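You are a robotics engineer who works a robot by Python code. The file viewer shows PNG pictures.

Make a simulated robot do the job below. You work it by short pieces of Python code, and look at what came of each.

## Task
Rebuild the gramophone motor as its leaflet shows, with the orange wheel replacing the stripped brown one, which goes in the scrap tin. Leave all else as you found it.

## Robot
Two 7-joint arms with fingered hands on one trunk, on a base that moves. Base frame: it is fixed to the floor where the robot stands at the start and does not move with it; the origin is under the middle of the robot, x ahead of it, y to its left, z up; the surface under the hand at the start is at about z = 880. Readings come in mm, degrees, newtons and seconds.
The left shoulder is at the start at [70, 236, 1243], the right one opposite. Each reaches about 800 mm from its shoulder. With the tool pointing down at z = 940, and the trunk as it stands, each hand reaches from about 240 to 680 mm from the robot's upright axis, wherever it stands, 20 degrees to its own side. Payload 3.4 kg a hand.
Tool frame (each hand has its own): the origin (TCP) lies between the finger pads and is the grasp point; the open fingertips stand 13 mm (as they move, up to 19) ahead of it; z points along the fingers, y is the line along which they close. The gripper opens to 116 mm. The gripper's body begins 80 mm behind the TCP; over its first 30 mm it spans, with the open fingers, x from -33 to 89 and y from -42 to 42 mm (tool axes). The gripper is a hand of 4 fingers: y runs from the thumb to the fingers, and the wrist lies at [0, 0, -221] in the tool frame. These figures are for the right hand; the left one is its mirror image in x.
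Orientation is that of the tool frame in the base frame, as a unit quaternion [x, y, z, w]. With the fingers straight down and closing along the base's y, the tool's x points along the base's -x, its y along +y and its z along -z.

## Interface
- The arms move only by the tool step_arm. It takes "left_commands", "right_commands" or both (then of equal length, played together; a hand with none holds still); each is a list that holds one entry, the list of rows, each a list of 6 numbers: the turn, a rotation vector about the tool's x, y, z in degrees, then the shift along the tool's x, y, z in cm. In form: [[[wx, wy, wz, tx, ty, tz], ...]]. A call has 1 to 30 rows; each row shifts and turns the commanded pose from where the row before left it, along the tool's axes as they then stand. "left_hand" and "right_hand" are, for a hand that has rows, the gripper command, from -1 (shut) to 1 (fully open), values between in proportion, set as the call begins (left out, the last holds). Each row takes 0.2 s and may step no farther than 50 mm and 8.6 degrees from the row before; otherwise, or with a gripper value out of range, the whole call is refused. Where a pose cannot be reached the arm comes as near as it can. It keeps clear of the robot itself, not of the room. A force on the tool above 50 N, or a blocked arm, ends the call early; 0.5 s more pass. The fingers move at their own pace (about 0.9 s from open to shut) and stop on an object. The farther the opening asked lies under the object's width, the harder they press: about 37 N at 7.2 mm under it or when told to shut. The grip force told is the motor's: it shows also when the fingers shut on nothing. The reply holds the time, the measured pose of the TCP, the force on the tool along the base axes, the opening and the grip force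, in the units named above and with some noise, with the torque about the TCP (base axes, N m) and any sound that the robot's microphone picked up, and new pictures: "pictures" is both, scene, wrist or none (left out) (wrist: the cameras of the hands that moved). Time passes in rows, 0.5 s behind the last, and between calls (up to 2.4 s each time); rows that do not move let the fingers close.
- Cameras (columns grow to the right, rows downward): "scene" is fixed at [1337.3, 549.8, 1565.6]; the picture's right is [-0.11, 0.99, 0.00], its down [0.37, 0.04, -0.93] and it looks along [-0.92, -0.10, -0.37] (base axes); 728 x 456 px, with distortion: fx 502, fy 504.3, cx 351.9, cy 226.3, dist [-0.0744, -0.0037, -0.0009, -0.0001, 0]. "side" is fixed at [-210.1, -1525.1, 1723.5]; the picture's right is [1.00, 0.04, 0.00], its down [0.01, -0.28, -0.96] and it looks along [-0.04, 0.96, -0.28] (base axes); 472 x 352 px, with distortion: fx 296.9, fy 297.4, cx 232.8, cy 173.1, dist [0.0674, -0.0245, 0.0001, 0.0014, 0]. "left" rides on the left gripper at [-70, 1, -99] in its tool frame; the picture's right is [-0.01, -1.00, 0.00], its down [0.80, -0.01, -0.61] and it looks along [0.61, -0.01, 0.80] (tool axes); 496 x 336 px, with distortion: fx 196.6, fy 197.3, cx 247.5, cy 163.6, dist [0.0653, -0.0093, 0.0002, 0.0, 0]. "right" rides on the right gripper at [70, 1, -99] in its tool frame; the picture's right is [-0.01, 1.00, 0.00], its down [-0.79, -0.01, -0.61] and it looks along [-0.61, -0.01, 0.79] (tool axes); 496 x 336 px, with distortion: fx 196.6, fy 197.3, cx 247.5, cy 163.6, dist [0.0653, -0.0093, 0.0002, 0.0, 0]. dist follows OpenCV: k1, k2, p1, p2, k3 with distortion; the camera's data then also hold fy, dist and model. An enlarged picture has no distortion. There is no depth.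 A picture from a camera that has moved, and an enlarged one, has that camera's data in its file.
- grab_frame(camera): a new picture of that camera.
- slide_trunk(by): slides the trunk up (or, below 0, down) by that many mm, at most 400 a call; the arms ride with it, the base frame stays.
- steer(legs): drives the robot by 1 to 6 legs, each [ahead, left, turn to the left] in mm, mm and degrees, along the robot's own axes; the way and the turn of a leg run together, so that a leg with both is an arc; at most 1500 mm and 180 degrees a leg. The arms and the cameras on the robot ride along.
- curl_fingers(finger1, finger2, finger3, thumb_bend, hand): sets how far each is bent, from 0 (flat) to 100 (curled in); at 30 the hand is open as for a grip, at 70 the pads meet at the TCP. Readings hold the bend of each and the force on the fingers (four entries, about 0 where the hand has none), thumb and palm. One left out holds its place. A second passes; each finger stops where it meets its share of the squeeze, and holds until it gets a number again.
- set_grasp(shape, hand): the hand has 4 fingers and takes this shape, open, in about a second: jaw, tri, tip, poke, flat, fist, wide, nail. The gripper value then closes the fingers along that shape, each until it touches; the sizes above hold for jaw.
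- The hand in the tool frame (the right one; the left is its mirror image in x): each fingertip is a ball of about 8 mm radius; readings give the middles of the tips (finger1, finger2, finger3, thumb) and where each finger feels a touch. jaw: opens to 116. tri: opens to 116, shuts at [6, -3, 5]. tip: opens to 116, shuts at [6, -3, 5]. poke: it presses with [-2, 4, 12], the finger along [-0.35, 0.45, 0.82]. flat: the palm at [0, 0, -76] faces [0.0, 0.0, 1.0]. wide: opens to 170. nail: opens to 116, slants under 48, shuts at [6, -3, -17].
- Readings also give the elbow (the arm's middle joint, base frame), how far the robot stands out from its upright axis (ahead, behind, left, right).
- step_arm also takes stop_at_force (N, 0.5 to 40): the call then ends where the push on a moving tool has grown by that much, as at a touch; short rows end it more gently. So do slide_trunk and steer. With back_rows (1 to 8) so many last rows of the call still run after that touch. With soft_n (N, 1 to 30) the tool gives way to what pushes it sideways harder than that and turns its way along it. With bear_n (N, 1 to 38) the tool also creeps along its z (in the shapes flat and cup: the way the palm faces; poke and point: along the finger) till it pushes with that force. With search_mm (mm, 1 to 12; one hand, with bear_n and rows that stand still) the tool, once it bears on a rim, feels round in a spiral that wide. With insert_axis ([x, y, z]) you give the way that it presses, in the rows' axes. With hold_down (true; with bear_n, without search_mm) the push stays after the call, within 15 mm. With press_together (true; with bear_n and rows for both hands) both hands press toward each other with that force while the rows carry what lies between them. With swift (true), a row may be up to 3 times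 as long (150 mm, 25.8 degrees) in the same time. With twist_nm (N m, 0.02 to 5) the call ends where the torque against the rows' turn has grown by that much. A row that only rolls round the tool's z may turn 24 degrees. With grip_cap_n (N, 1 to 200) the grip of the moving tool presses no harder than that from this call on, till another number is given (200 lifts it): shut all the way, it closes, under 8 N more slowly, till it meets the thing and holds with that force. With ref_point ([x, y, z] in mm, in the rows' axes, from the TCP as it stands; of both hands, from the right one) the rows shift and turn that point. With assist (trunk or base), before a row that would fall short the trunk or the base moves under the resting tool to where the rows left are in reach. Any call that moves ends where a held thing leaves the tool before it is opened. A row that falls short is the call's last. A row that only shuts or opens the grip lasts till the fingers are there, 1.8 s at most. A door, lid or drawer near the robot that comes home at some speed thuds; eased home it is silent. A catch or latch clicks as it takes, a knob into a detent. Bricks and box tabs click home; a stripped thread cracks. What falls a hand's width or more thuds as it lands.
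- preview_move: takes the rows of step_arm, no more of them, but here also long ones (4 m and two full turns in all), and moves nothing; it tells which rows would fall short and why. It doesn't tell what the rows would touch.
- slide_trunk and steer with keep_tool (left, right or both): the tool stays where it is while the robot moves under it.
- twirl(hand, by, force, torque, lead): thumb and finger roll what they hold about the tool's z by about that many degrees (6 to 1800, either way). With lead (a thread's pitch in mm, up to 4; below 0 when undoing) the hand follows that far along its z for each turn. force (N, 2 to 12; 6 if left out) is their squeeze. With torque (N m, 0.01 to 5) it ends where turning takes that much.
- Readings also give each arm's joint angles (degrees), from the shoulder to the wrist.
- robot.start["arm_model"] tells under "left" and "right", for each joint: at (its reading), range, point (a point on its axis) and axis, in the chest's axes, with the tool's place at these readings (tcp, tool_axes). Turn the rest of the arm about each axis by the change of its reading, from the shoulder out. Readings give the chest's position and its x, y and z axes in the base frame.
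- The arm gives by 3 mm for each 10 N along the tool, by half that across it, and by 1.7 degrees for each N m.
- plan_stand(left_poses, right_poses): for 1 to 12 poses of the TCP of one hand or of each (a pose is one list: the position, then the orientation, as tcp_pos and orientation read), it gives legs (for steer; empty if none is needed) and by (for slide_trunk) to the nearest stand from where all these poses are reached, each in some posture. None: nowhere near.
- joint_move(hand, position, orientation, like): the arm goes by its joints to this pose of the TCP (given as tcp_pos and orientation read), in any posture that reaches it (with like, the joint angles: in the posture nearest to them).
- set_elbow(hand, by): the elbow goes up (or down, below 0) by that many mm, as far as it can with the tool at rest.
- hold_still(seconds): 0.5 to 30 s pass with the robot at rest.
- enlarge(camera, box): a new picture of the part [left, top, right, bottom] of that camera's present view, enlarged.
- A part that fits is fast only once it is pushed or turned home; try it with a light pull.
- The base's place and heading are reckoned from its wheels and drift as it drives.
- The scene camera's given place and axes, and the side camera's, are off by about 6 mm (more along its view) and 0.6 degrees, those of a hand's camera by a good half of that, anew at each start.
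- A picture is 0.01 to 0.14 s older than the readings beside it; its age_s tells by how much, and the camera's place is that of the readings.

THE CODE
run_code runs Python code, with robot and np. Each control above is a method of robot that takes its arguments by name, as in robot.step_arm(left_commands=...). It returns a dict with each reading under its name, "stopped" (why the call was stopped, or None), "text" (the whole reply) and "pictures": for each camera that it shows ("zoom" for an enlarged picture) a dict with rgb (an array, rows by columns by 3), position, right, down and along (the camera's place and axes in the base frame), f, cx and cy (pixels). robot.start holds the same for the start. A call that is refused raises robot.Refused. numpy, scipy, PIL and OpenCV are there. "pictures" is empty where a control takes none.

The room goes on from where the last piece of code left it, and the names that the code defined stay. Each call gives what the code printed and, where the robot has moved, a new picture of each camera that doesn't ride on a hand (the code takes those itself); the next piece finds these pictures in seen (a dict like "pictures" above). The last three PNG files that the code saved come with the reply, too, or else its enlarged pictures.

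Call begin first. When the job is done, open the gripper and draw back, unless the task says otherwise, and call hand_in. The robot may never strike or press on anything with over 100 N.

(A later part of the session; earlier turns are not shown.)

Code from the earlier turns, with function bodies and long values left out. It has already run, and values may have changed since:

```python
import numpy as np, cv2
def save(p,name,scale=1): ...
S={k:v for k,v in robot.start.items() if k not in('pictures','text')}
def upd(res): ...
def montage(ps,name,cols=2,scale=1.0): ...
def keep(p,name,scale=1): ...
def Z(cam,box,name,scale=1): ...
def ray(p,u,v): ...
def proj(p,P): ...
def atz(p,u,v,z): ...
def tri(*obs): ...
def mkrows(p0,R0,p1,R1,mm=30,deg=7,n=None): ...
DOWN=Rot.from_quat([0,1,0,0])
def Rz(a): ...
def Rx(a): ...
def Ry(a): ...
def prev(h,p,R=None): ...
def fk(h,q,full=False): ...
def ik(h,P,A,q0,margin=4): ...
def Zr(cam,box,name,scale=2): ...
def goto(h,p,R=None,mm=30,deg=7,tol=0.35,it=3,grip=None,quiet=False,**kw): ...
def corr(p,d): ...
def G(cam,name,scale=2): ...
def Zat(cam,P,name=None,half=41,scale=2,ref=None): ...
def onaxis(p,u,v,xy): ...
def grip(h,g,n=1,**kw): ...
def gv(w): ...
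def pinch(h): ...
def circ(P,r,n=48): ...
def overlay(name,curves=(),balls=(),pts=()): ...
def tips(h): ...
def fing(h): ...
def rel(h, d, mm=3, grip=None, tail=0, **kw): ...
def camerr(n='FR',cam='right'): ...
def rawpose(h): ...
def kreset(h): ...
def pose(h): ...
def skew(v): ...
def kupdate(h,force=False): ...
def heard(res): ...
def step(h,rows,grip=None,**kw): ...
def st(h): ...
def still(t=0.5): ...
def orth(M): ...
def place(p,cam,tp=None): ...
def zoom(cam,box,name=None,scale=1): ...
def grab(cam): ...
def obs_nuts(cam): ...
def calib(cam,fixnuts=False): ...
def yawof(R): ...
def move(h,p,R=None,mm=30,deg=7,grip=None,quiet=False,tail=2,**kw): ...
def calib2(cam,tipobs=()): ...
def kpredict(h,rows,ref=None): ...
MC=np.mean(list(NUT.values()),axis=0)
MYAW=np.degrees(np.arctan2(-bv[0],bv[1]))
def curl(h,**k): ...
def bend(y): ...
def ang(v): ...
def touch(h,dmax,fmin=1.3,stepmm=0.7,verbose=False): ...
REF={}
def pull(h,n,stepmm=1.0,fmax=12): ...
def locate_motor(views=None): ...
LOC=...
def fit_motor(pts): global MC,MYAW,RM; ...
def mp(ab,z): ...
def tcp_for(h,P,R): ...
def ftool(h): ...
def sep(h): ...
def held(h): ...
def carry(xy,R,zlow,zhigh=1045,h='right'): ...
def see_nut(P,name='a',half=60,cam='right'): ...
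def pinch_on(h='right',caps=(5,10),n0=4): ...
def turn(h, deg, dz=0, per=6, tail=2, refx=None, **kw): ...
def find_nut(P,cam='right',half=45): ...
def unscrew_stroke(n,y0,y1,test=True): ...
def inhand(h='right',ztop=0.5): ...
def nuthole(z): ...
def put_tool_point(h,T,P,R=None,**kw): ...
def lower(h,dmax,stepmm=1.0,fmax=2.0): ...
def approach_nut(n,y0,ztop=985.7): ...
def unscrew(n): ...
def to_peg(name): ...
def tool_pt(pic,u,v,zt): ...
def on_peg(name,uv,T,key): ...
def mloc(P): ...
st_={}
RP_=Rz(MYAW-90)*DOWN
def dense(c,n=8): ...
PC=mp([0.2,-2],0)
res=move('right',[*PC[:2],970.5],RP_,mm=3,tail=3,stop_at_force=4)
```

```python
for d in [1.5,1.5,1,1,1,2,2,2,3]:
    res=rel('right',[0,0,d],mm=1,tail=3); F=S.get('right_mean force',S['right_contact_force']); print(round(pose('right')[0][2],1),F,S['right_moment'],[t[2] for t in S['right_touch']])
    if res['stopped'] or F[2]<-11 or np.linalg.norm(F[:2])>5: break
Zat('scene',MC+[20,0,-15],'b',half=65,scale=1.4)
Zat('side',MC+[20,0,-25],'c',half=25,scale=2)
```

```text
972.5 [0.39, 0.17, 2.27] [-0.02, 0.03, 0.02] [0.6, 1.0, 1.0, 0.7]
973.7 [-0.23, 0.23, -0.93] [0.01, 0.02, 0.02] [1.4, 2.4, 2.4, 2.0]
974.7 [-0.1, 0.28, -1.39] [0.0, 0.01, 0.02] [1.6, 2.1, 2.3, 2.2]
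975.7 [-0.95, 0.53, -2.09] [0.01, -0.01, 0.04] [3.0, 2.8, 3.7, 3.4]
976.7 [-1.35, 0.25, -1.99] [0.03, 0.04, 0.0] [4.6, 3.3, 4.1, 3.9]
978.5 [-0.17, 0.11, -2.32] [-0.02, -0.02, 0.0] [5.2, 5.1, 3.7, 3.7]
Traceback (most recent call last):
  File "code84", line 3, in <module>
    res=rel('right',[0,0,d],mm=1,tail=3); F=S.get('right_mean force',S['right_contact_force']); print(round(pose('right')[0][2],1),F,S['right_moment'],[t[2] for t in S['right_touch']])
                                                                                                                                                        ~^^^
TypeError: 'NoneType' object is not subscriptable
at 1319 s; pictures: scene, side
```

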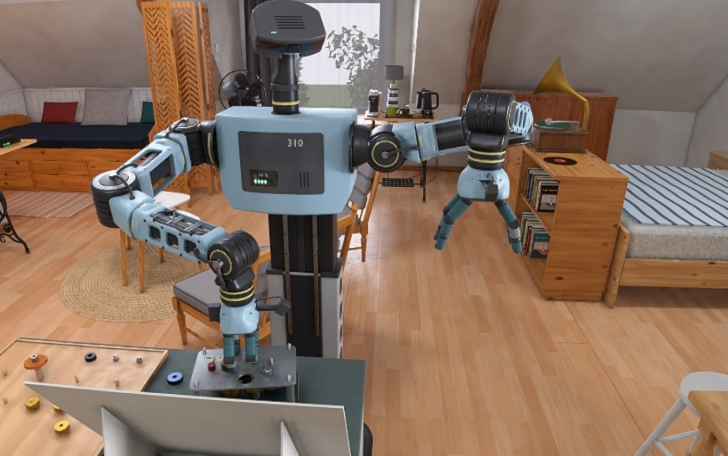

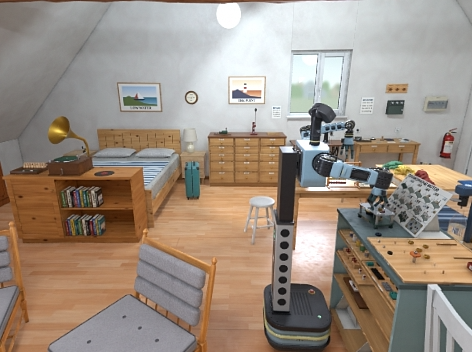

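```python
print(res['text'][res['text'].find('right_tcp_pos'):][:1100]); print(res['stopped'])
Zat('scene',MC+[20,0,-15],'b',half=65,scale=1.4)
Z('right',[60,0,436,254],'a',2)
```

```text
right_tcp_pos: [593.1, 269.7, 983.6]
right_orientation: [0.628, 0.778, -0.009, -0.007]
right_contact_force: [-6.5, 0.0, -1.2]
right_mean force: [-5.32, -1.06, 17.17]
right_moment: [0.03, 0.19, -0.02]
right_grip_width: 34.1
right_grip_force: 23.8
right_shape: wide
right_bend: [74.0, 63.0, 51.0, 60.0]
right_finger forces: [0.0, 12.0, 20.5, 0.1, 0.0, 0.0]
right_fingertips: [[18.5, 3.8, -3.2], [-19.0, 19.0, 2.8], [-19.0, -36.2, 5.4], [18.4, -16.2, 0.1]]
right_touch: [-, [-20.7, 13.3, 3.6], [-21.6, -40.4, 14.1], -]
right_joint angles: [79.5, 14.5, -94.2, 84.4, 81.4, -83.0, 58.9]
right_elbow: [472.6, -9.2, 1251.4]
right joints allow a turn about the tool's z of: [110.0, -230.0]
trunk travel left (down, up): [-811.0, 129.0]
robot x, y, heading: [135.8, 267.2, 0.1]
stands out: [524.0, 263.0, 571.0, 337.0]
chest position: [136.0, 271.4, 1303.0]
chest axes: [[1.0, 0.0039, -0.0017], [-0.0039, 1.0, -0.0013], [0.0017, 0.0013, 1.0]]
stopped in row 5 (right hand): the held thing left the tool; the commanded pose is now the measured one
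stopped in row 5 (right hand): the held thing left the tool; the commanded pose is now the measured one
at 1322 s; pictures: b.png, a.png
```

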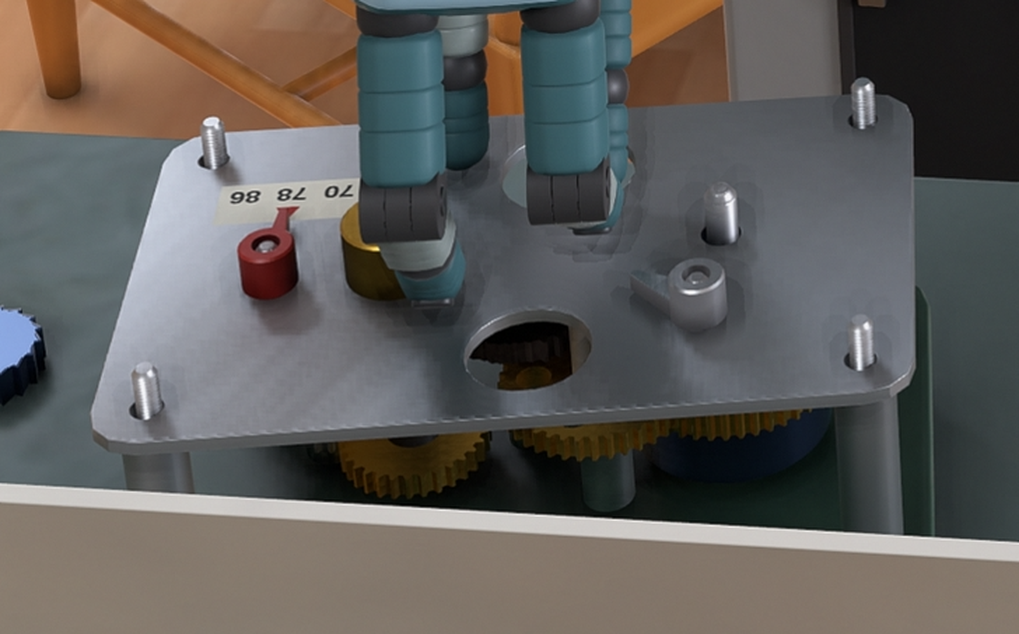

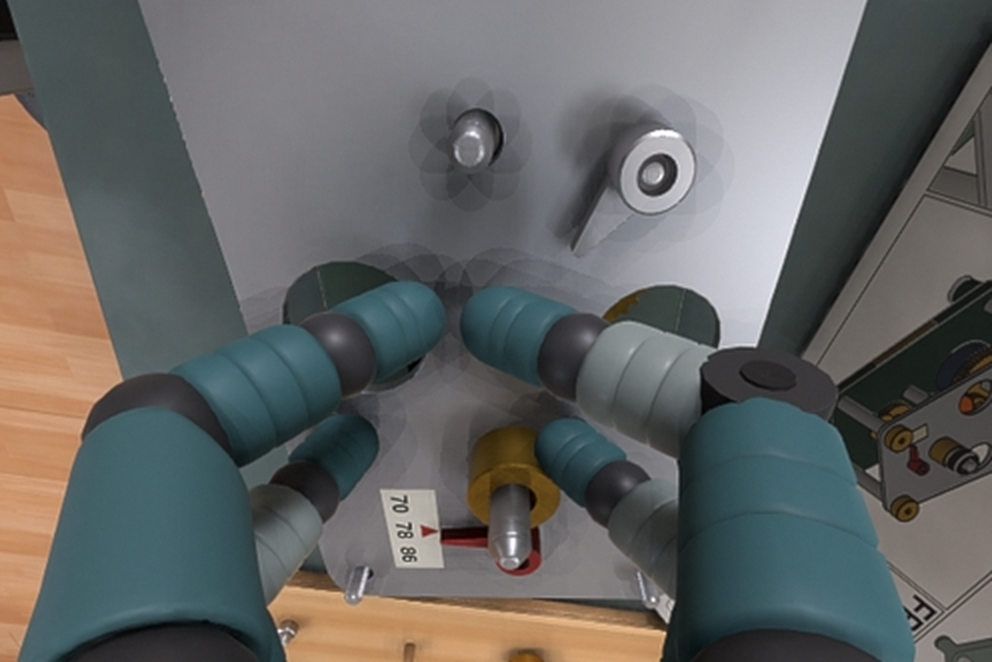

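```python
res=step('right',[[0,0,0,0,0,-0.4]]*2,-0.35); print(st('right'),fing('right'))
res=rel('right',[0,0,6],mm=3,tail=2); print(st('right'),fing('right'))
grip('right',0.62,2); print(st('right'),fing('right'))
kreset('right')
move('right',[*PC[:2],1020],RP_,mm=10,tail=2); move('right',[*PC[:2],1000],RP_,mm=10,tail=3)
Z('right',[60,0,436,254],'a',2)
overlay('a',[dense([mp([-60.2,-96],972.3),mp([-60.2,70],972.3)]),dense([mp([60.2,-96],972.3),mp([60.2,70],972.3)])],tips('right'),[mp(LOC[n],983) for n in('FR','BR')])
```

```text
right p=[594.62 268.6  991.77] (raw-[-0.82  0.5   1.23]) ypr=[-77.78   0.    -0.23] F=[0.0, 0.5, 0.3] M=[-0.03, 0.0, -0.02] w=54.5 gf=0.1 ff=[0.0, 0.0, 0.0, 0.0, 0.0, 0.1] tips=[[18.9, 33.7, 4.9], [-19.4, 34.4, 5.8], [-19.2, -35.0, 5.8], [18.8, -35.5, 4.8]]
right p=[594.47 268.52 998.4 ] (raw-[-0.77 -0.42  1.2 ]) ypr=[-77.78   0.    -0.23] F=[-0.07, -0.28, -0.27] M=[0.04, 0.0, -0.01] w=55.1 gf=0.1 ff=[0.1, 0.0, 0.0, 0.0, 0.0, 0.0] tips=[[19.8, 34.2, 4.6], [-19.0, 36.5, 5.0], [-18.7, -36.2, 5.4], [17.9, -36.1, 5.1]]
right p=[594.47 268.52 998.4 ] (raw-[-0.37 -0.22  1.3 ]) ypr=[-77.78   0.    -0.23] F=[0.0, -0.05, -0.01] M=[-0.03, -0.03, 0.0] w=133.6 gf=0.1 ff=[0.0, 0.1, 0.0, 0.0, 0.1, 0.0] tips=[[19.8, 76.1, -0.8], [-19.4, 76.9, -0.7], [-19.4, -77.3, -1.6], [17.9, -76.6, -1.3]]
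right p=[ 593.97  268.64 1020.  ] (raw-[-0.37  0.46  0.  ]) ypr=[-77.41   0.09   0.02] F=[0.14, -0.16, 0.26] M=[0.01, -0.02, 0.02] w=133.6 gf=0.0
right p=[594.91 267.98 999.71] (raw-[ 0.89 -0.28 -0.51]) ypr=[-77.79   0.03   0.04] F=[0.08, -0.14, -0.18] M=[0.0, 0.01, 0.03] w=133.6 gf=0.0
at 1334 s; pictures: scene, side, a.png
```

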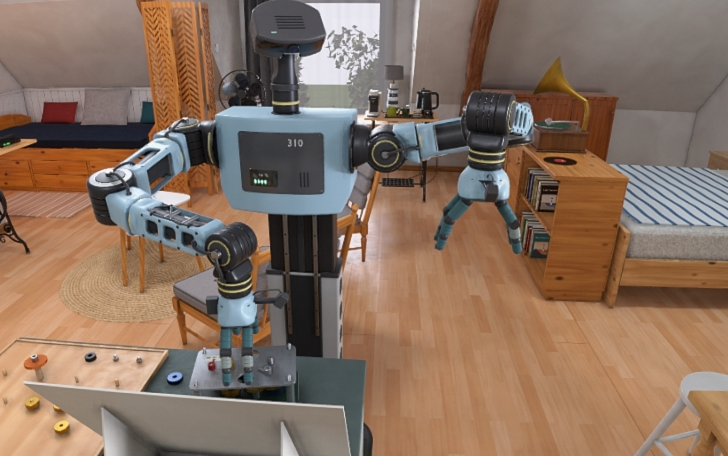

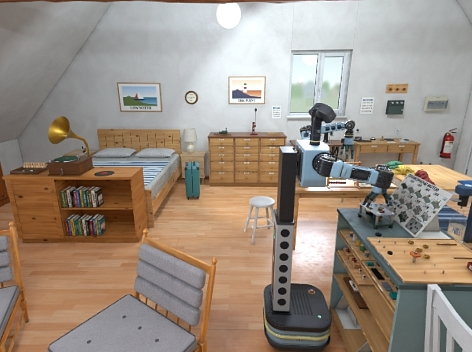

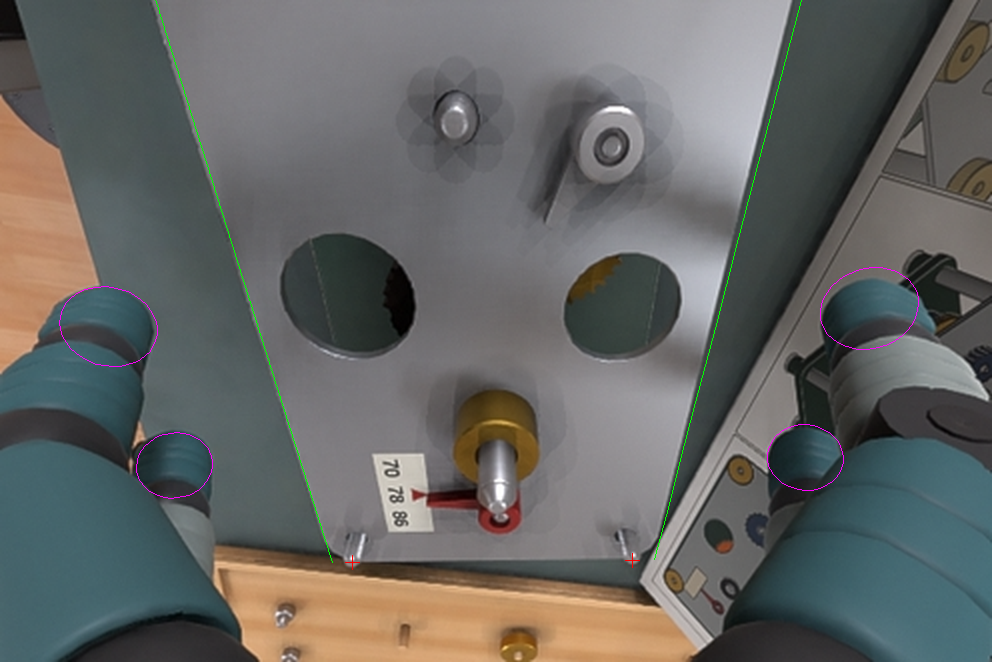

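```python
def gw(w): return w/85-1
PC=mp([-0.3,-2],0)
res=move('right',[*PC[:2],965.5],RP_,mm=4,tail=3,stop_at_force=4)
grip('right',gw(128),1,grip_cap_n=5)
grip('right',gw(110),3,grip_cap_n=5); grip('right',gw(110),2,grip_cap_n=8); print(st('right'),fing('right'),S.get('right_touch'))
BOX=[215,165,285,225]
def boss_v():
    z=zoom('right',BOX);hsv=cv2.cvtColor(z['rgb'],cv2.COLOR_RGB2HSV)
    m=((hsv[...,0]>12)&(hsv[...,0]<32)&(hsv[...,1]>130)&(hsv[...,2]>35)).astype(np.uint8)
    n,l,s_,c=cv2.connectedComponentsWithStats(m);k=1+np.argmax(s_[1:,4]);ys,xs=np.nonzero(l==k)
    top=np.sort(ys)[30];u=xs[ys<=top+3].mean();o,d=ray(z,u,top);p,R=z['tool'];d=R.inv().apply(d)
    return d[2]/-d[0]*86,z      # depth below the camera if the boss's near foot stays 86 mm from the camera's foot
d0,z=boss_v(); print(d0); save(z,'b.png')
res=rel('right',[0,0,6],mm=3,tail=2); t0=S['clock']
for i in range(8):
    print(round(S['clock']-t0,1),'slip',round(boss_v()[0]-d0,2),S.get('right_mean force'),S['right_moment'],S['right_grip_force'],[t and t[2] for t in S['right_touch']],[t[2] for t in S['right_fingertips']])
    if i==0: Zat('scene',MC+[20,0,-15],'a',half=65,scale=1.4)
    if boss_v()[0]-d0>5: break
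    still(1.5)
```

```text
right p=[594.11 267.48 965.6 ] (raw-[ 0.39 -1.08  0.2 ]) ypr=[-77.71  -0.03   0.  ] F=[-0.01, -0.13, -0.2] M=[-0.03, 0.01, 0.0] w=133.6 gf=0.1
right p=[594.18 267.49 965.99] (raw-[0.12 0.01 1.71]) ypr=[-77.71  -0.03   0.01] F=[-1.03, 0.1, 2.96] M=[-0.04, 0.07, 0.01] w=120.5 gf=7.8 ff=[7.4, 7.0, 9.0, 0.1, 6.7, 0.1] tips=[[18.9, 68.7, 3.1], [-19.4, 69.0, 3.2], [-19.1, -66.6, 3.1], [17.9, -67.4, 4.6]] [[19.2, 60.1, -4.9], [-18.8, 60.5, -5.5], [-19.5, -59.3, -4.7], [19.4, -60.5, -5.2]]
96.14296714981359
0.0 slip 2.68 [-1.48, 0.29, -3.28] [0.02, 0.01, -0.05] 8.5 [-3.4, -2.0, -1.7, -2.6] [4.4, 4.6, 3.8, 4.3]
1.5 slip 2.86 [-1.17, 0.64, -3.04] [0.04, 0.04, -0.06] 7.7 [-1.9, -2.1, -1.9, -2.8] [4.4, 4.6, 3.8, 4.3]
3.0 slip 2.68 [-1.17, 0.69, -3.28] [0.03, 0.03, -0.05] 8.2 [-1.7, -2.2, -2.6, -3.3] [4.4, 4.0, 3.8, 3.7]
4.5 slip 2.68 [-0.88, 0.49, -3.34] [0.0, 0.0, -0.02] 8.1 [-1.4, -2.3, -2.4, -2.5] [4.4, 4.0, 3.8, 3.7]
6.0 slip 2.68 [-1.38, 0.8, -3.37] [0.01, 0.0, -0.03] 8.1 [-2.1, -1.4, -3.0, -3.1] [4.4, 4.0, 3.8, 3.7]
7.5 slip 2.5 [-0.67, 0.76, -3.09] [0.05, 0.02, -0.09] 7.8 [-2.1, -2.3, -3.3, -2.7] [4.4, 4.0, 3.8, 4.0]
9.0 slip 2.5 [-1.05, 0.96, -2.94] [0.02, 0.04, -0.09] 8.0 [-2.1, -2.4, -2.9, -2.5] [4.4, 4.0, 3.8, 4.0]
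10.5 slip 2.5 [-1.01, 0.68, -2.95] [0.02, -0.01, -0.08] 7.8 [-1.8, -1.8, -3.9, -2.7] [4.4, 4.0, 3.8, 4.0]
at 1352 s; pictures: scene, side, b.png, a.png
```

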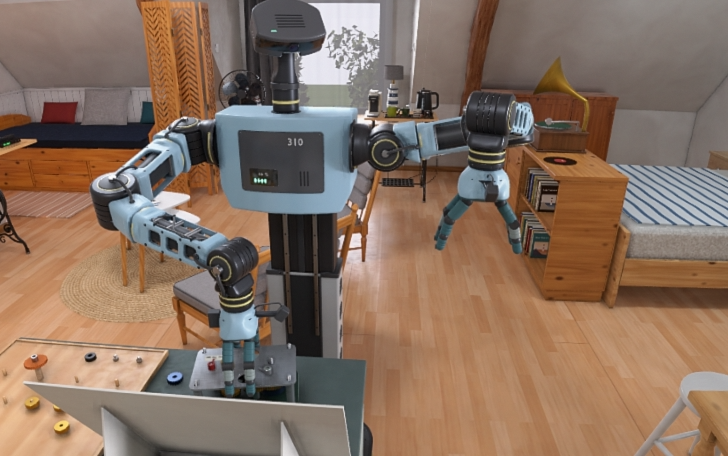

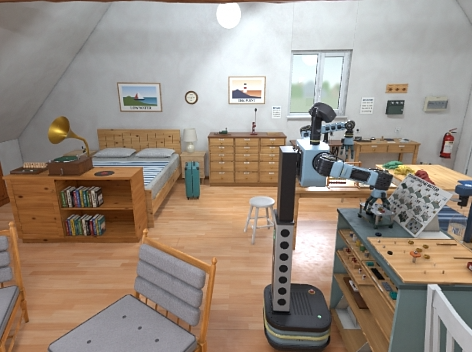

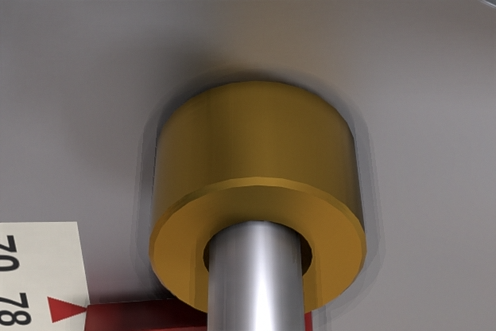

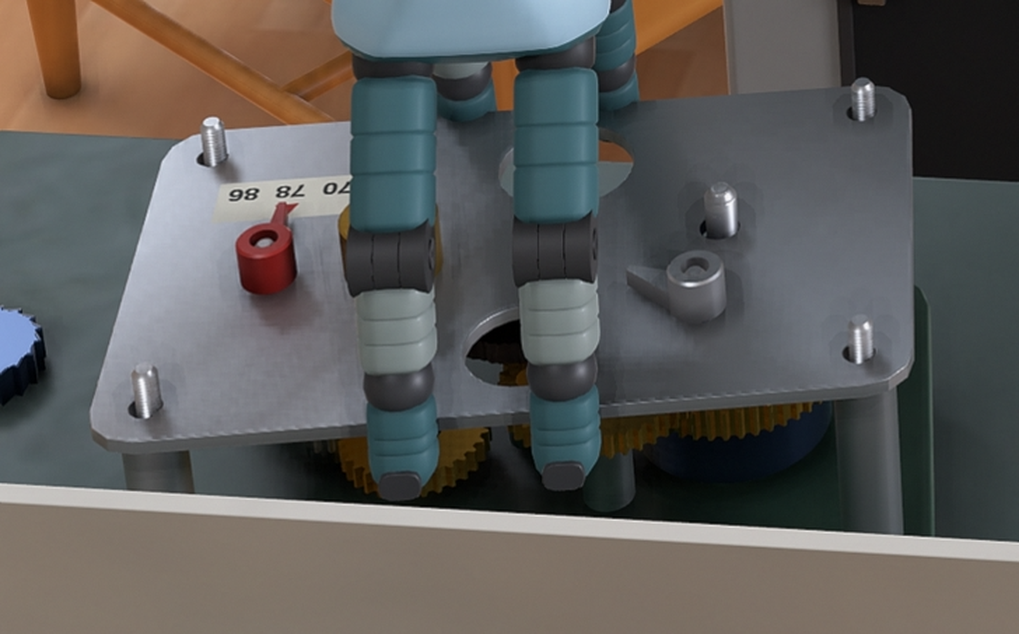

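```python
def pstat(tag=''):
    print(tag,round(pose('right')[0][2],1),'slip',round(boss_v()[0]-d0,2),S.get('right_mean force',S['right_contact_force']),S['right_moment'],S['right_grip_force'],[t and t[2] for t in S['right_touch']])
step('right',[[0,0,0,0.04,-0.05,0]]+[[0]*6]*3); pstat()
for i in range(2):
    res=rel('right',[0,0,2],mm=1,tail=3); pstat()
still(4); pstat()
Zat('scene',MC+[20,0,-15],'a',half=65,scale=1.4)
Zat('side',MC+[20,0,-25],'c',half=25,scale=2)
```

```text
971.8 slip 2.5 [-0.07, 0.33, -2.6] [0.03, 0.01, -0.02] 8.0 [-2.6, -1.8, -3.2, -3.1]
 973.7 slip 2.68 [-0.07, 0.12, -3.11] [0.01, 0.03, -0.01] 8.0 [-1.1, -1.9, -3.1, -3.3]
 975.7 slip 2.68 [-0.07, 0.44, -2.65] [0.02, 0.02, -0.01] 8.3 [-2.0, -2.2, -3.7, -3.6]
 975.7 slip 2.5 [-0.07, -0.01, -2.78] [-0.01, -0.02, 0.01] 8.2 [-2.3, -2.3, -2.6, -3.0]
at 1359 s; pictures: scene, side, a.png, c.png
```

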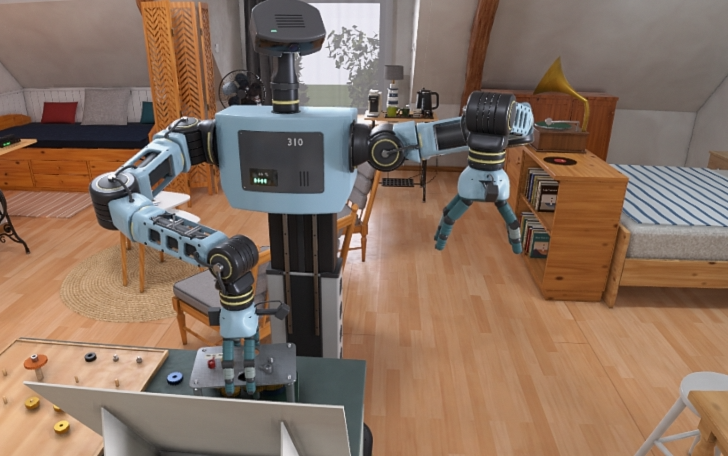

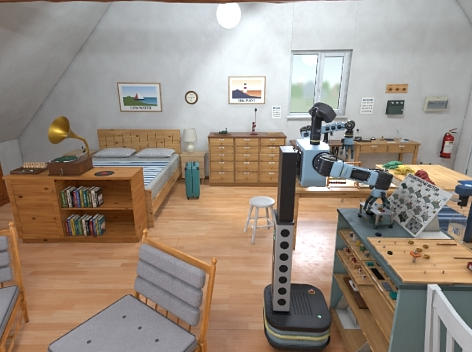

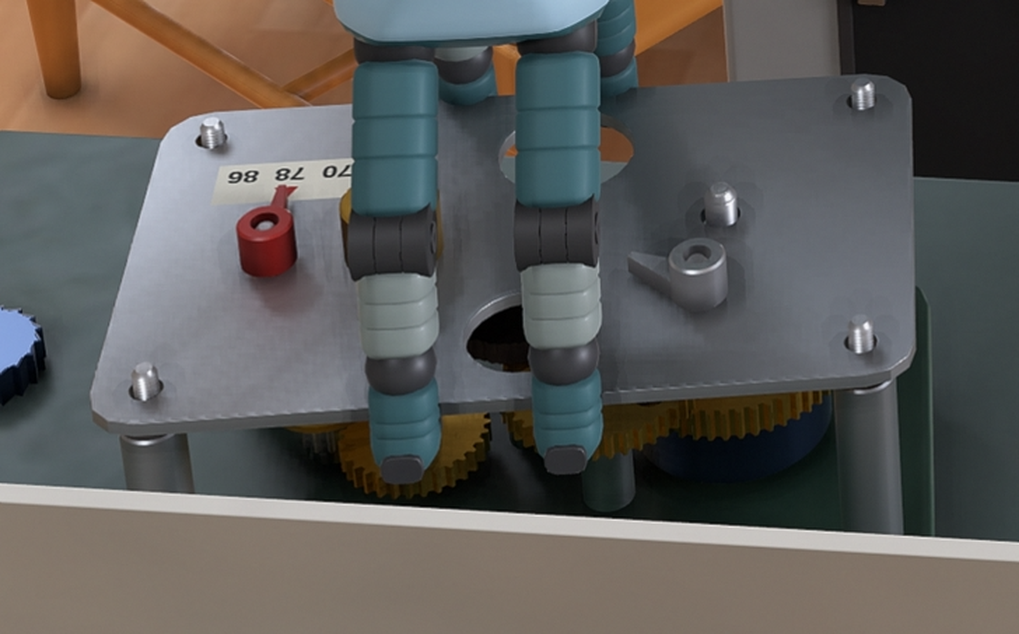

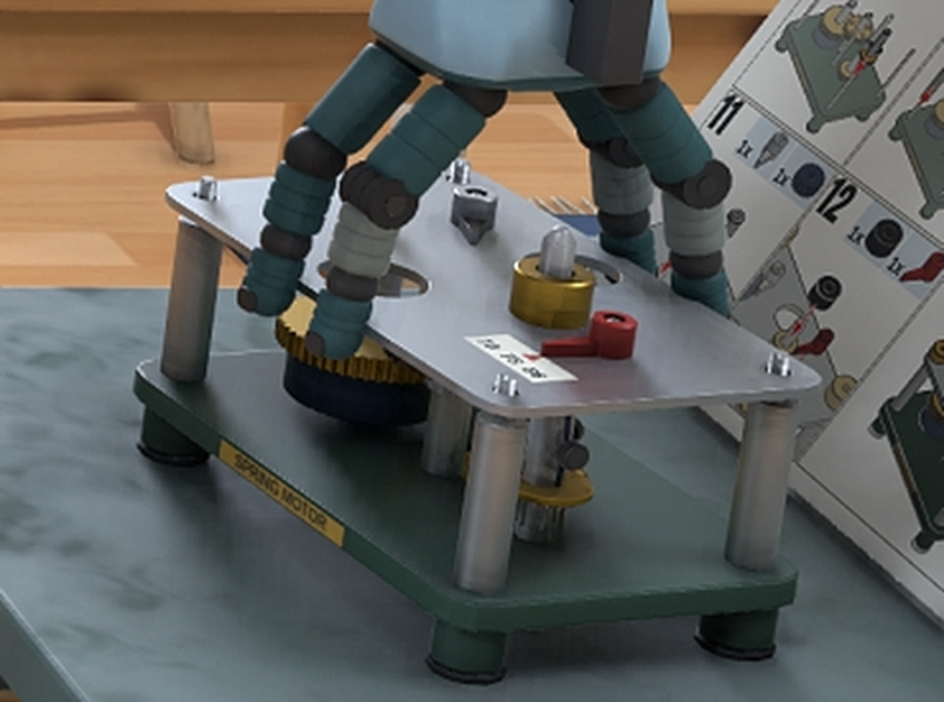

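```python
def plate_test(cap,zt=965.5):
    global d0
    grip('right',gw(131),2); rel('right',[0,0,zt-pose('right')[0][2]],mm=2,tail=2)
    grip('right',gw(110),4,grip_cap_n=min(cap,5))
    if cap>5: grip('right',gw(110),2,grip_cap_n=cap)
    d0=boss_v()[0]; pstat(f'cap {cap} gripped')
    for i in range(3):
        res=rel('right',[0,0,3],mm=1.5,tail=3); pstat()
        if res['stopped'] or boss_v()[0]-d0>6: return
    still(3); pstat()
def plate_down():
    for i in range(12):
        rel('right',[0,0,-1],tail=3)
        if S['right_mean force'][2]>-0.6: break
    print('down',st('right'))
plate_down(); plate_test(4)
```

```text
down right p=[593.97 267.29 969.63] (raw-[ 0.13 -0.19  0.87]) ypr=[-77.71  -0.05   0.02] F=[0.05, 0.14, 0.51] M=[0.06, -0.08, 0.01] w=112.2 gf=7.9
cap 4 gripped 965.1 slip -0.0 [0.9, 0.03, 1.01] [0.06, -0.02, 0.01] 3.9 [-7.5, -7.4, -7.0, -7.4]
 967.9 slip 1.91 [1.04, -0.19, -0.94] [0.01, 0.02, -0.05] 3.9 [-5.2, -4.7, -5.2, -5.2]
 971.0 slip 5.5 [0.3, 0.14, -0.64] [-0.01, 0.01, -0.03] 4.1 [-1.2, -0.9, -1.5, -1.1]
 973.9 slip 6.99 [0.13, 0.21, -2.72] [0.0, -0.03, 0.0] 4.2 [0.9, 1.7, -0.1, 0.0]
at 1372 s; pictures: scene, side, 1607_zoom.png, 1609_zoom.png, 1610_zoom.png
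```

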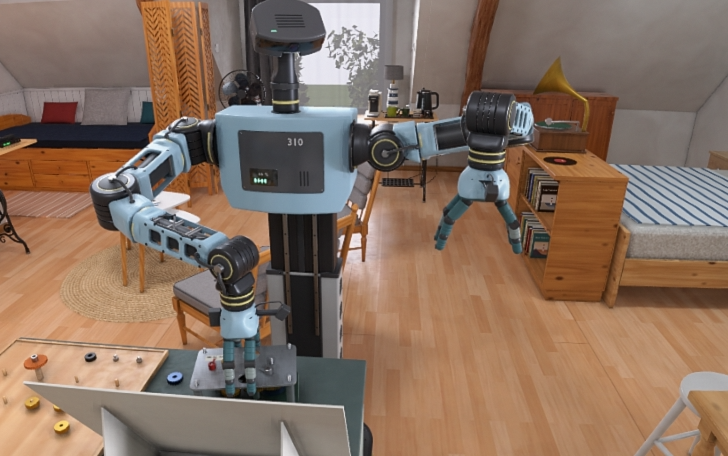

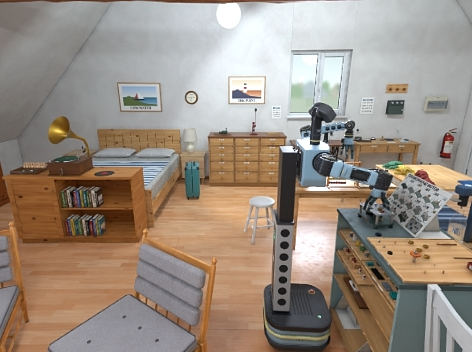

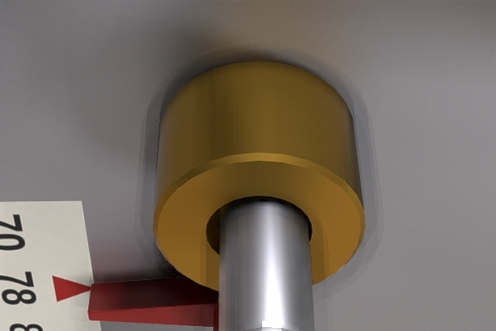

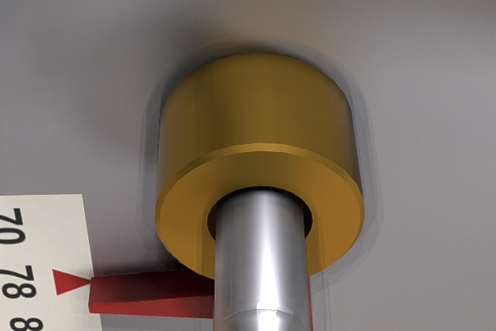

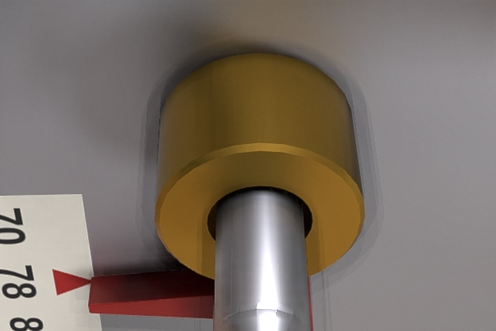

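```python
for i in range(2):
    res=rel('right',[0,0,2.5],mm=1.5,tail=3); pstat()
still(5); pstat()
for k in range(3):
    res=step('right',[[0,0,0,0,0,-0.3],[0,0,0,0,0,0.3]]*3+[[0]*6]*2); pstat('shake')
    if res['stopped']: break
```

```text
976.3 slip 8.3 [-0.15, 0.11, -1.89] [0.01, -0.08, 0.01] 3.8 [4.1, 4.7, 0.3, -0.1]
 978.9 slip 11.38 [-0.63, -0.12, -0.69] [0.02, -0.14, 0.05] 4.0 [9.0, 9.0, 0.4, 0.3]
 978.9 slip 11.18 [-1.39, -0.33, 1.41] [0.07, -0.19, 0.01] 3.5 [8.1, 8.4, -0.2, 0.4]
shake 979.0 slip 13.56 [-5.37, -1.16, 5.97] [0.09, -0.32, 0.01] 3.9 [11.0, 10.8, 2.7, 2.3]
shake 979.0 slip 13.76 [-6.57, -1.68, 5.89] [0.09, -0.31, 0.05] 4.3 [11.0, 10.8, 3.2, 2.2]
shake 979.0 slip 13.96 [-6.09, -1.3, 4.99] [0.05, -0.28, 0.05] 4.6 [10.3, 10.9, 3.3, 3.2]
at 1384 s; pictures: scene, side, 1619_zoom.png, 1621_zoom.png, 1623_zoom.png
```

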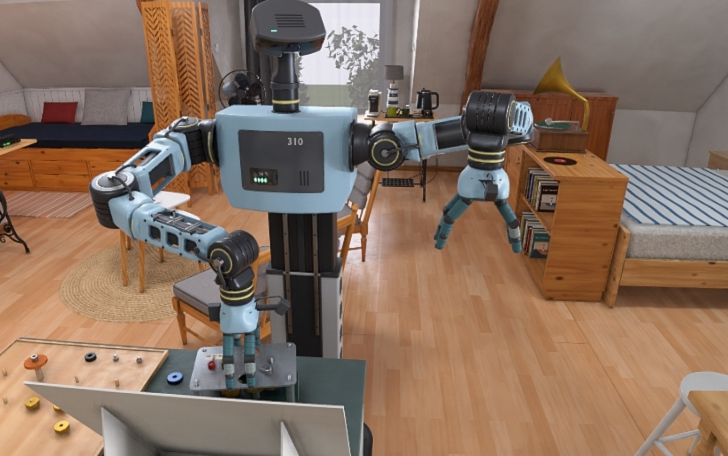

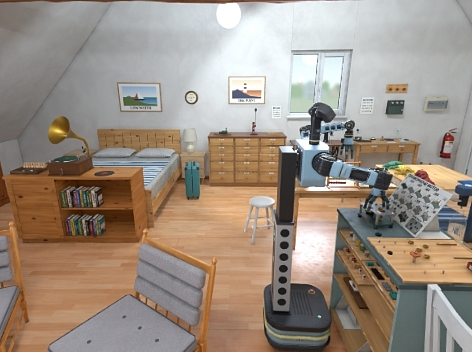

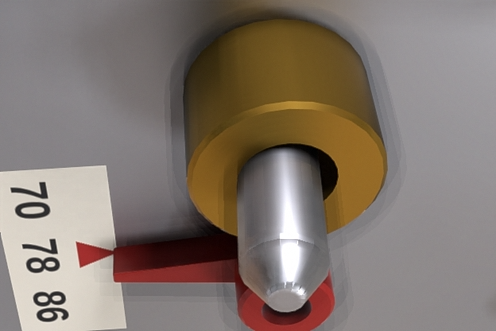

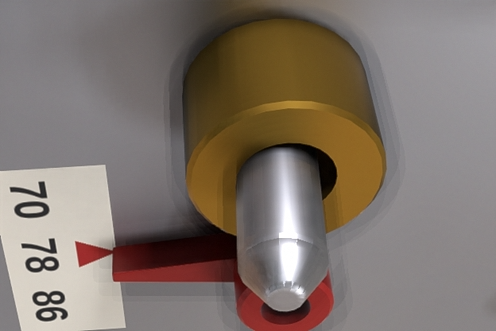

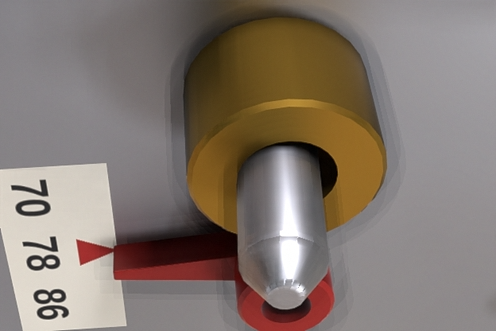

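```python
step('right',[[0,0,0,0,0,0.1]]*3,gw(131)); grip('right',gw(133),2); print(st('right'),fing('right'))
move('right',[*PC[:2],975],RP_,mm=2,tail=2)
Zat('scene',MC+[20,0,-15],'a',half=65,scale=1.4)
def shake(n=3,amp=0.3):
    for k in range(n):
        res=step('right',[[0,0,0,0,0,-amp],[0,0,0,0,0,amp]]*3+[[0]*6]*2); pstat('shake')
        if res['stopped'] or boss_v()[0]-d0>7: return False
    return True
plate_test(11)
if boss_v()[0]-d0<6: shake()
```

```text
right p=[593.14 267.75 975.68] (raw-[-0.44 -0.05 -0.88]) ypr=[-77.84   0.01   0.17] F=[0.05, 0.31, -0.09] M=[0.0, 0.05, 0.0] w=134.9 gf=0.1 ff=[0.1, 0.0, 0.1, 0.0, 0.1, 0.0] tips=[[18.7, 73.6, 0.3], [-19.1, 74.2, -0.9], [-18.8, -74.8, -0.7], [18.4, -74.4, -0.5]]
right p=[593.84 267.9  974.93] (raw-[-0.34 -0.7  -0.33]) ypr=[-77.71   0.     0.  ] F=[0.36, 0.1, 0.07] M=[0.0, 0.0, 0.01] w=135.2 gf=0.0
cap 11 gripped 965.7 slip 0.0 [-0.72, -0.1, 3.44] [-0.05, -0.05, -0.02] 11.3 [-4.6, -5.7, -5.0, -5.1]
 968.7 slip 0.88 [-1.53, -0.49, -2.14] [-0.02, 0.0, -0.06] 11.3 [-4.0, -3.7, -4.1, -3.7]
 971.7 slip 2.84 [-1.86, -0.65, -2.61] [0.0, -0.04, -0.01] 11.0 [-0.2, 0.1, -3.3, -3.8]
 974.6 slip 4.49 [-1.86, -0.54, -2.36] [-0.01, -0.08, 0.01] 11.0 [2.0, 2.7, -3.9, -3.7]
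 974.6 slip 4.49 [-1.74, -0.51, -2.05] [0.05, -0.03, 0.02] 10.7 [1.8, 2.6, -3.2, -4.4]
shake 974.7 slip 5.23 [-3.93, -0.67, 0.31] [0.0, -0.11, -0.07] 11.2 [4.0, 3.7, -3.8, -4.7]
shake 974.9 slip 5.6 [-1.32, -0.49, 0.11] [0.05, -0.15, -0.08] 10.9 [4.3, 4.1, -4.5, -3.5]
shake 974.9 slip 5.97 [-2.83, -1.67, 2.34] [0.05, -0.2, -0.03] 10.4 [4.7, 5.1, -3.3, -2.6]
at 1403 s; pictures: scene, side, a.png
```

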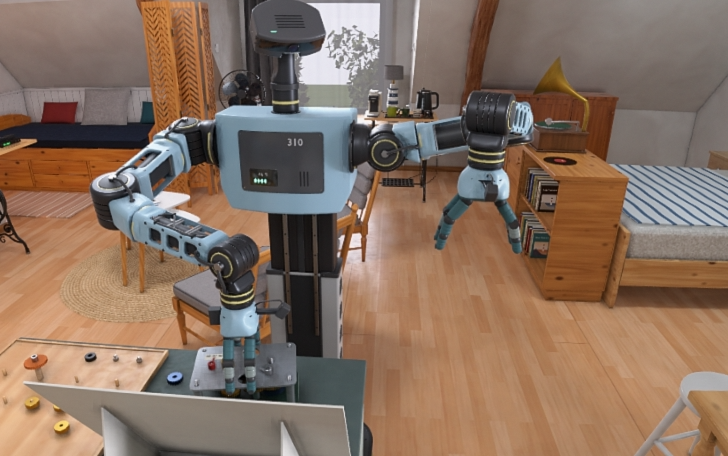

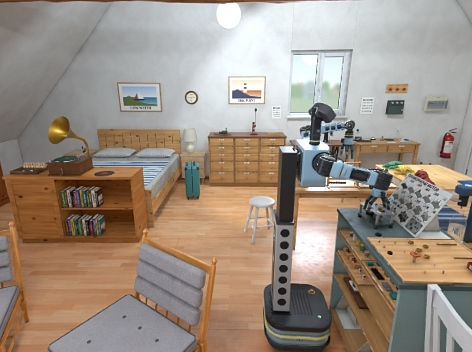

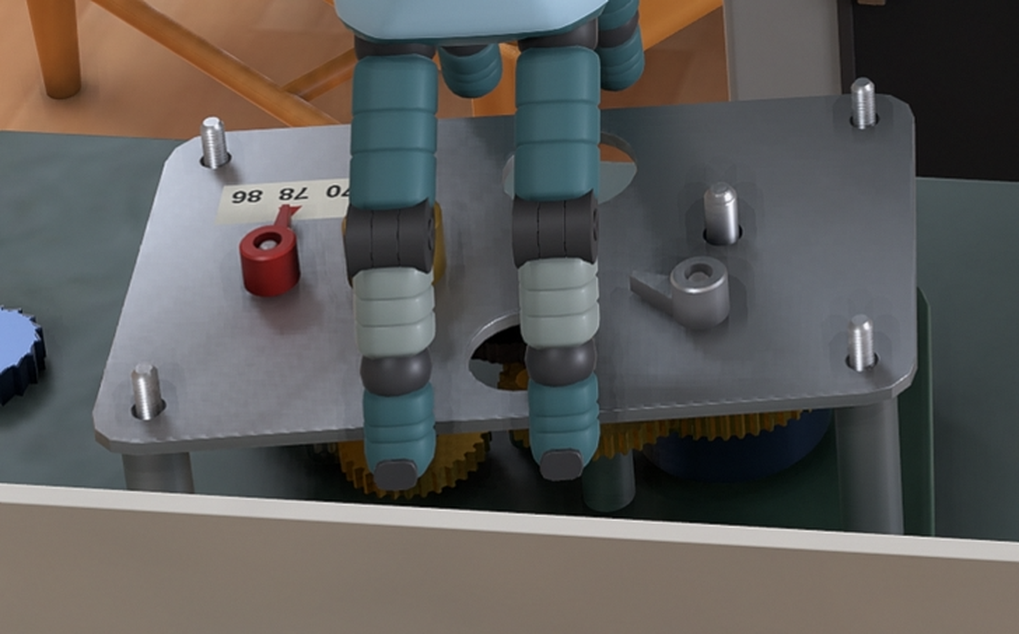

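```python
step('right',[[0,0,0,0,0,0.1]]*2,gw(131)); grip('right',gw(135),2); print(st('right'),fing('right'))
move('right',[*PC[:2],1050],RP_,mm=8,tail=2)
upd(robot.set_grasp(shape='tip',hand='right')); grip('right',gv(48),2,grip_cap_n=20); print(fing('right'))
TH=20.5
RW=Rz(MYAW-90)*Ry(-TH)*DOWN
TA=np.array([18.7,0,4.5])
put_tool_point('right',TA,mp([2.2,4.5],1040),RW,tail=1)
put_tool_point('right',TA,mp([2.2,4.5],995),RW,mm=10,tail=3); print(S['right_joint angles'])
Zat('right',mp([2,0],975),'a',half=130)
overlay('a',[circ(mp([-34.4,7.4],972.3),17),circ(mp([36.1,3.9],972.3),14.7),circ(mp([2.7,-31.5],988),12)],tips('right'))
Zat('scene',MC+[20,0,-15],'b',half=65,scale=1.4)
```

```text
right p=[594.18 267.85 972.85] (raw-[ 0.62  0.55 -0.15]) ypr=[-77.71   0.02   0.03] F=[0.0, -0.48, 0.15] M=[-0.04, -0.03, 0.02] w=133.1 gf=0.1 ff=[0.1, 0.0, 0.1, 0.0, 0.0, 0.0] tips=[[19.2, 75.3, -0.1], [-18.6, 75.1, -0.9], [-19.4, -74.6, 0.0], [18.9, -75.1, -1.1]]
right p=[ 594.07  267.37 1050.32] (raw-[ 0.23 -0.97  0.48]) ypr=[-77.71   0.02  -0.  ] F=[-0.27, -0.37, 0.17] M=[0.0, 0.0, 0.0] w=133.2 gf=0.1
ff=[0.0, 0.0, 0.1, 0.0, 0.0, 0.0] tips=[[19.6, 31.7, 5.3], [-18.9, 32.0, 4.1], [-17.9, -31.9, 5.9], [18.8, -31.6, 5.0]]
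right p=[ 598.36  259.52 1050.8 ] (raw-[-0.06  0.38  0.1 ]) ypr=[-77.69 -20.47  -0.04] F=[0.3, 0.0, -0.8] M=[0.03, 0.0, -0.01] w=47.1 gf=0.1
right p=[ 597.9   259.5  1005.14] (raw-[-0.9   0.3  -1.24]) ypr=[-77.71 -20.5   -0.01] F=[0.29, 0.03, -0.09] M=[0.01, 0.01, 0.03] w=47.1 gf=0.1
[81.6, 2.3, -97.8, 76.3, 74.5, -98.3, 63.0]
at 1414 s; pictures: scene, side, a.png, b.png
```

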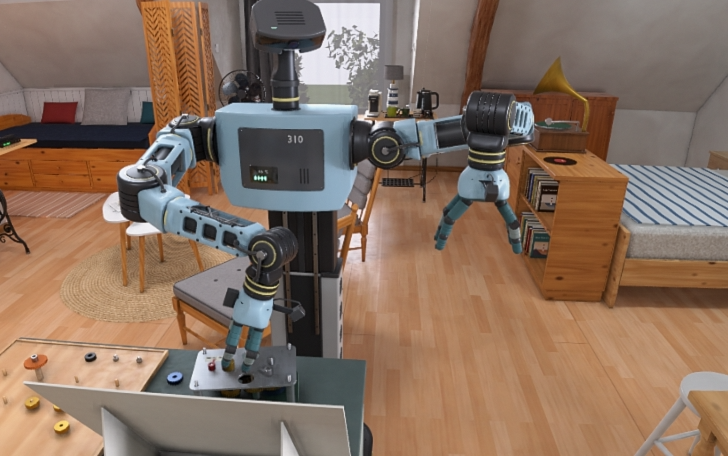

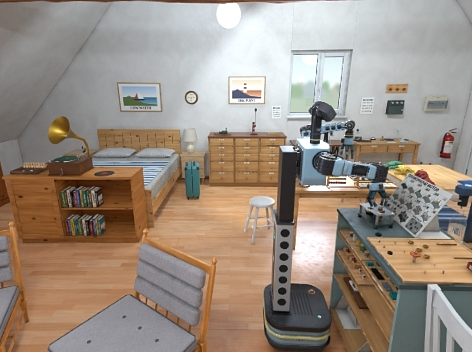

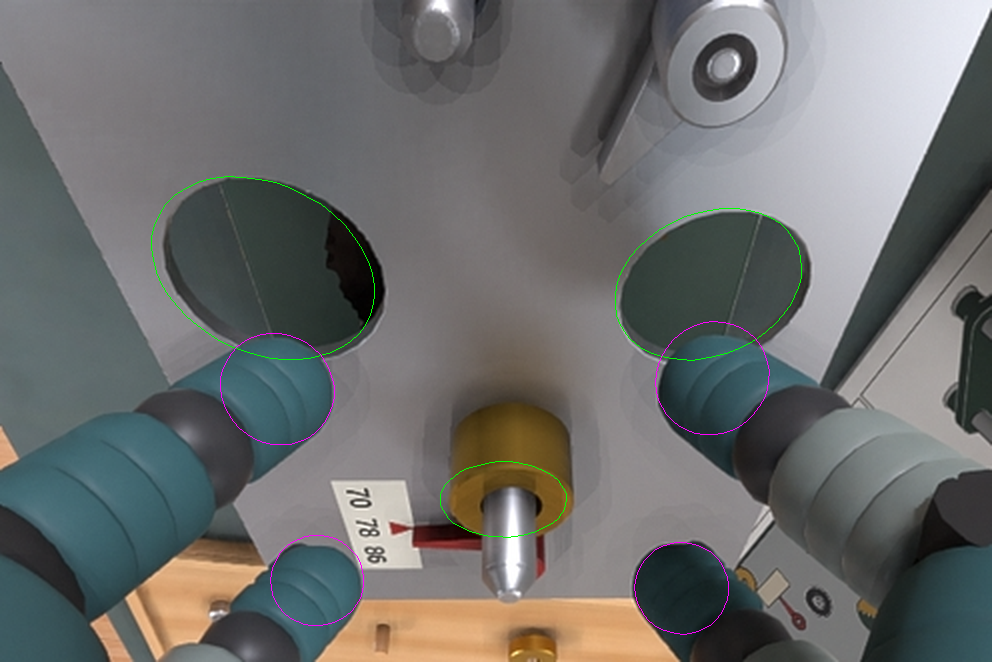

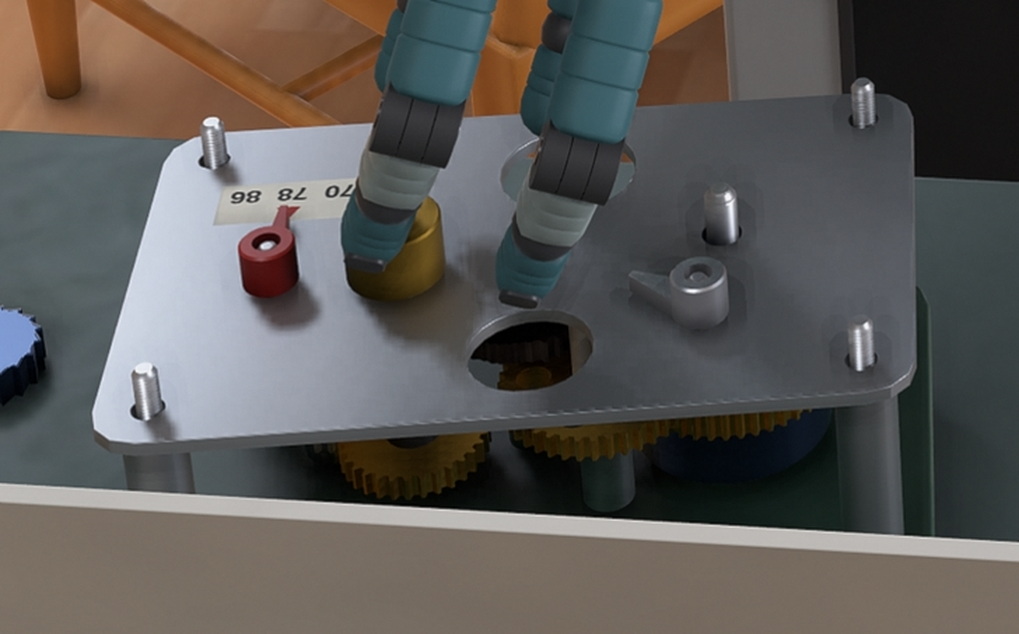

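```python
res=put_tool_point('right',TA,mp([3.4,4.3],980),RW,mm=3,tail=2,stop_at_force=4)
assert not res['stopped']
res=put_tool_point('right',TA,mp([3.4,4.3],968.3),RW,mm=1.5,tail=3,stop_at_force=3)
assert not res['stopped']
S.pop('right_touch',None)
for cap,n in [(5,5),(10,3),(14,3)]:
    grip('right',-1,n,grip_cap_n=cap); print(cap,S['right_mean force'],S['right_moment'],S['right_grip_force'],fing('right'),S.get('right_touch'))
    if np.linalg.norm(S['right_mean force'][:2])>5: break
Zat('right',mp([2,0],975),'a',half=130)
Zat('scene',MC+[20,0,-15],'b',half=65,scale=1.4)
```

```text
right p=[599.44 259.51 990.47] (raw-[-0.34  0.29 -0.77]) ypr=[-77.71 -20.5   -0.  ] F=[0.02, 0.06, 0.18] M=[-0.01, 0.0, 0.01] w=47.1 gf=0.1
right p=[599.65 259.73 979.09] (raw-[0.25 1.07 0.11]) ypr=[-77.71 -20.49   0.  ] F=[0.42, 0.25, 0.87] M=[-0.01, -0.01, 0.0] w=47.2 gf=0.1
5 [-0.03, 0.18, 1.48] [-0.07, 0.04, -0.04] 3.4 ff=[3.9, 4.1, 6.2, 0.0, 3.6, 0.0] tips=[[19.5, 23.4, 4.6], [-19.6, 18.0, 3.7], [-18.3, -18.0, 4.2], [18.3, -26.0, 3.1]] [[19.5, 18.3, 4.9], [-19.0, 12.7, 6.5], [-18.6, -13.8, 7.1], [18.8, -20.4, 3.8]]
10 [-0.51, -0.02, 1.14] [-0.02, 0.03, -0.02] 6.8 ff=[5.8, 6.4, 6.8, 0.1, 6.0, 0.1] tips=[[19.5, 23.4, 4.6], [-19.6, 18.0, 3.7], [-18.3, -18.0, 4.2], [18.3, -26.0, 3.1]] [[18.9, 17.2, 4.9], [-19.0, 12.5, 6.2], [-19.0, -13.4, 5.4], [19.2, -19.7, 3.5]]
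14 [-0.98, 0.03, 1.33] [-0.03, 0.03, -0.02] 9.9 ff=[9.5, 8.8, 11.2, 0.1, 9.3, 0.1] tips=[[18.9, 22.6, 4.3], [-19.6, 18.0, 3.7], [-18.9, -17.5, 4.0], [18.9, -25.1, 3.8]] [[18.6, 18.3, 3.7], [-18.7, 12.4, 5.5], [-18.1, -12.2, 6.1], [19.0, -20.3, 4.4]]
at 1422 s; pictures: scene, side, a.png, b.png
```

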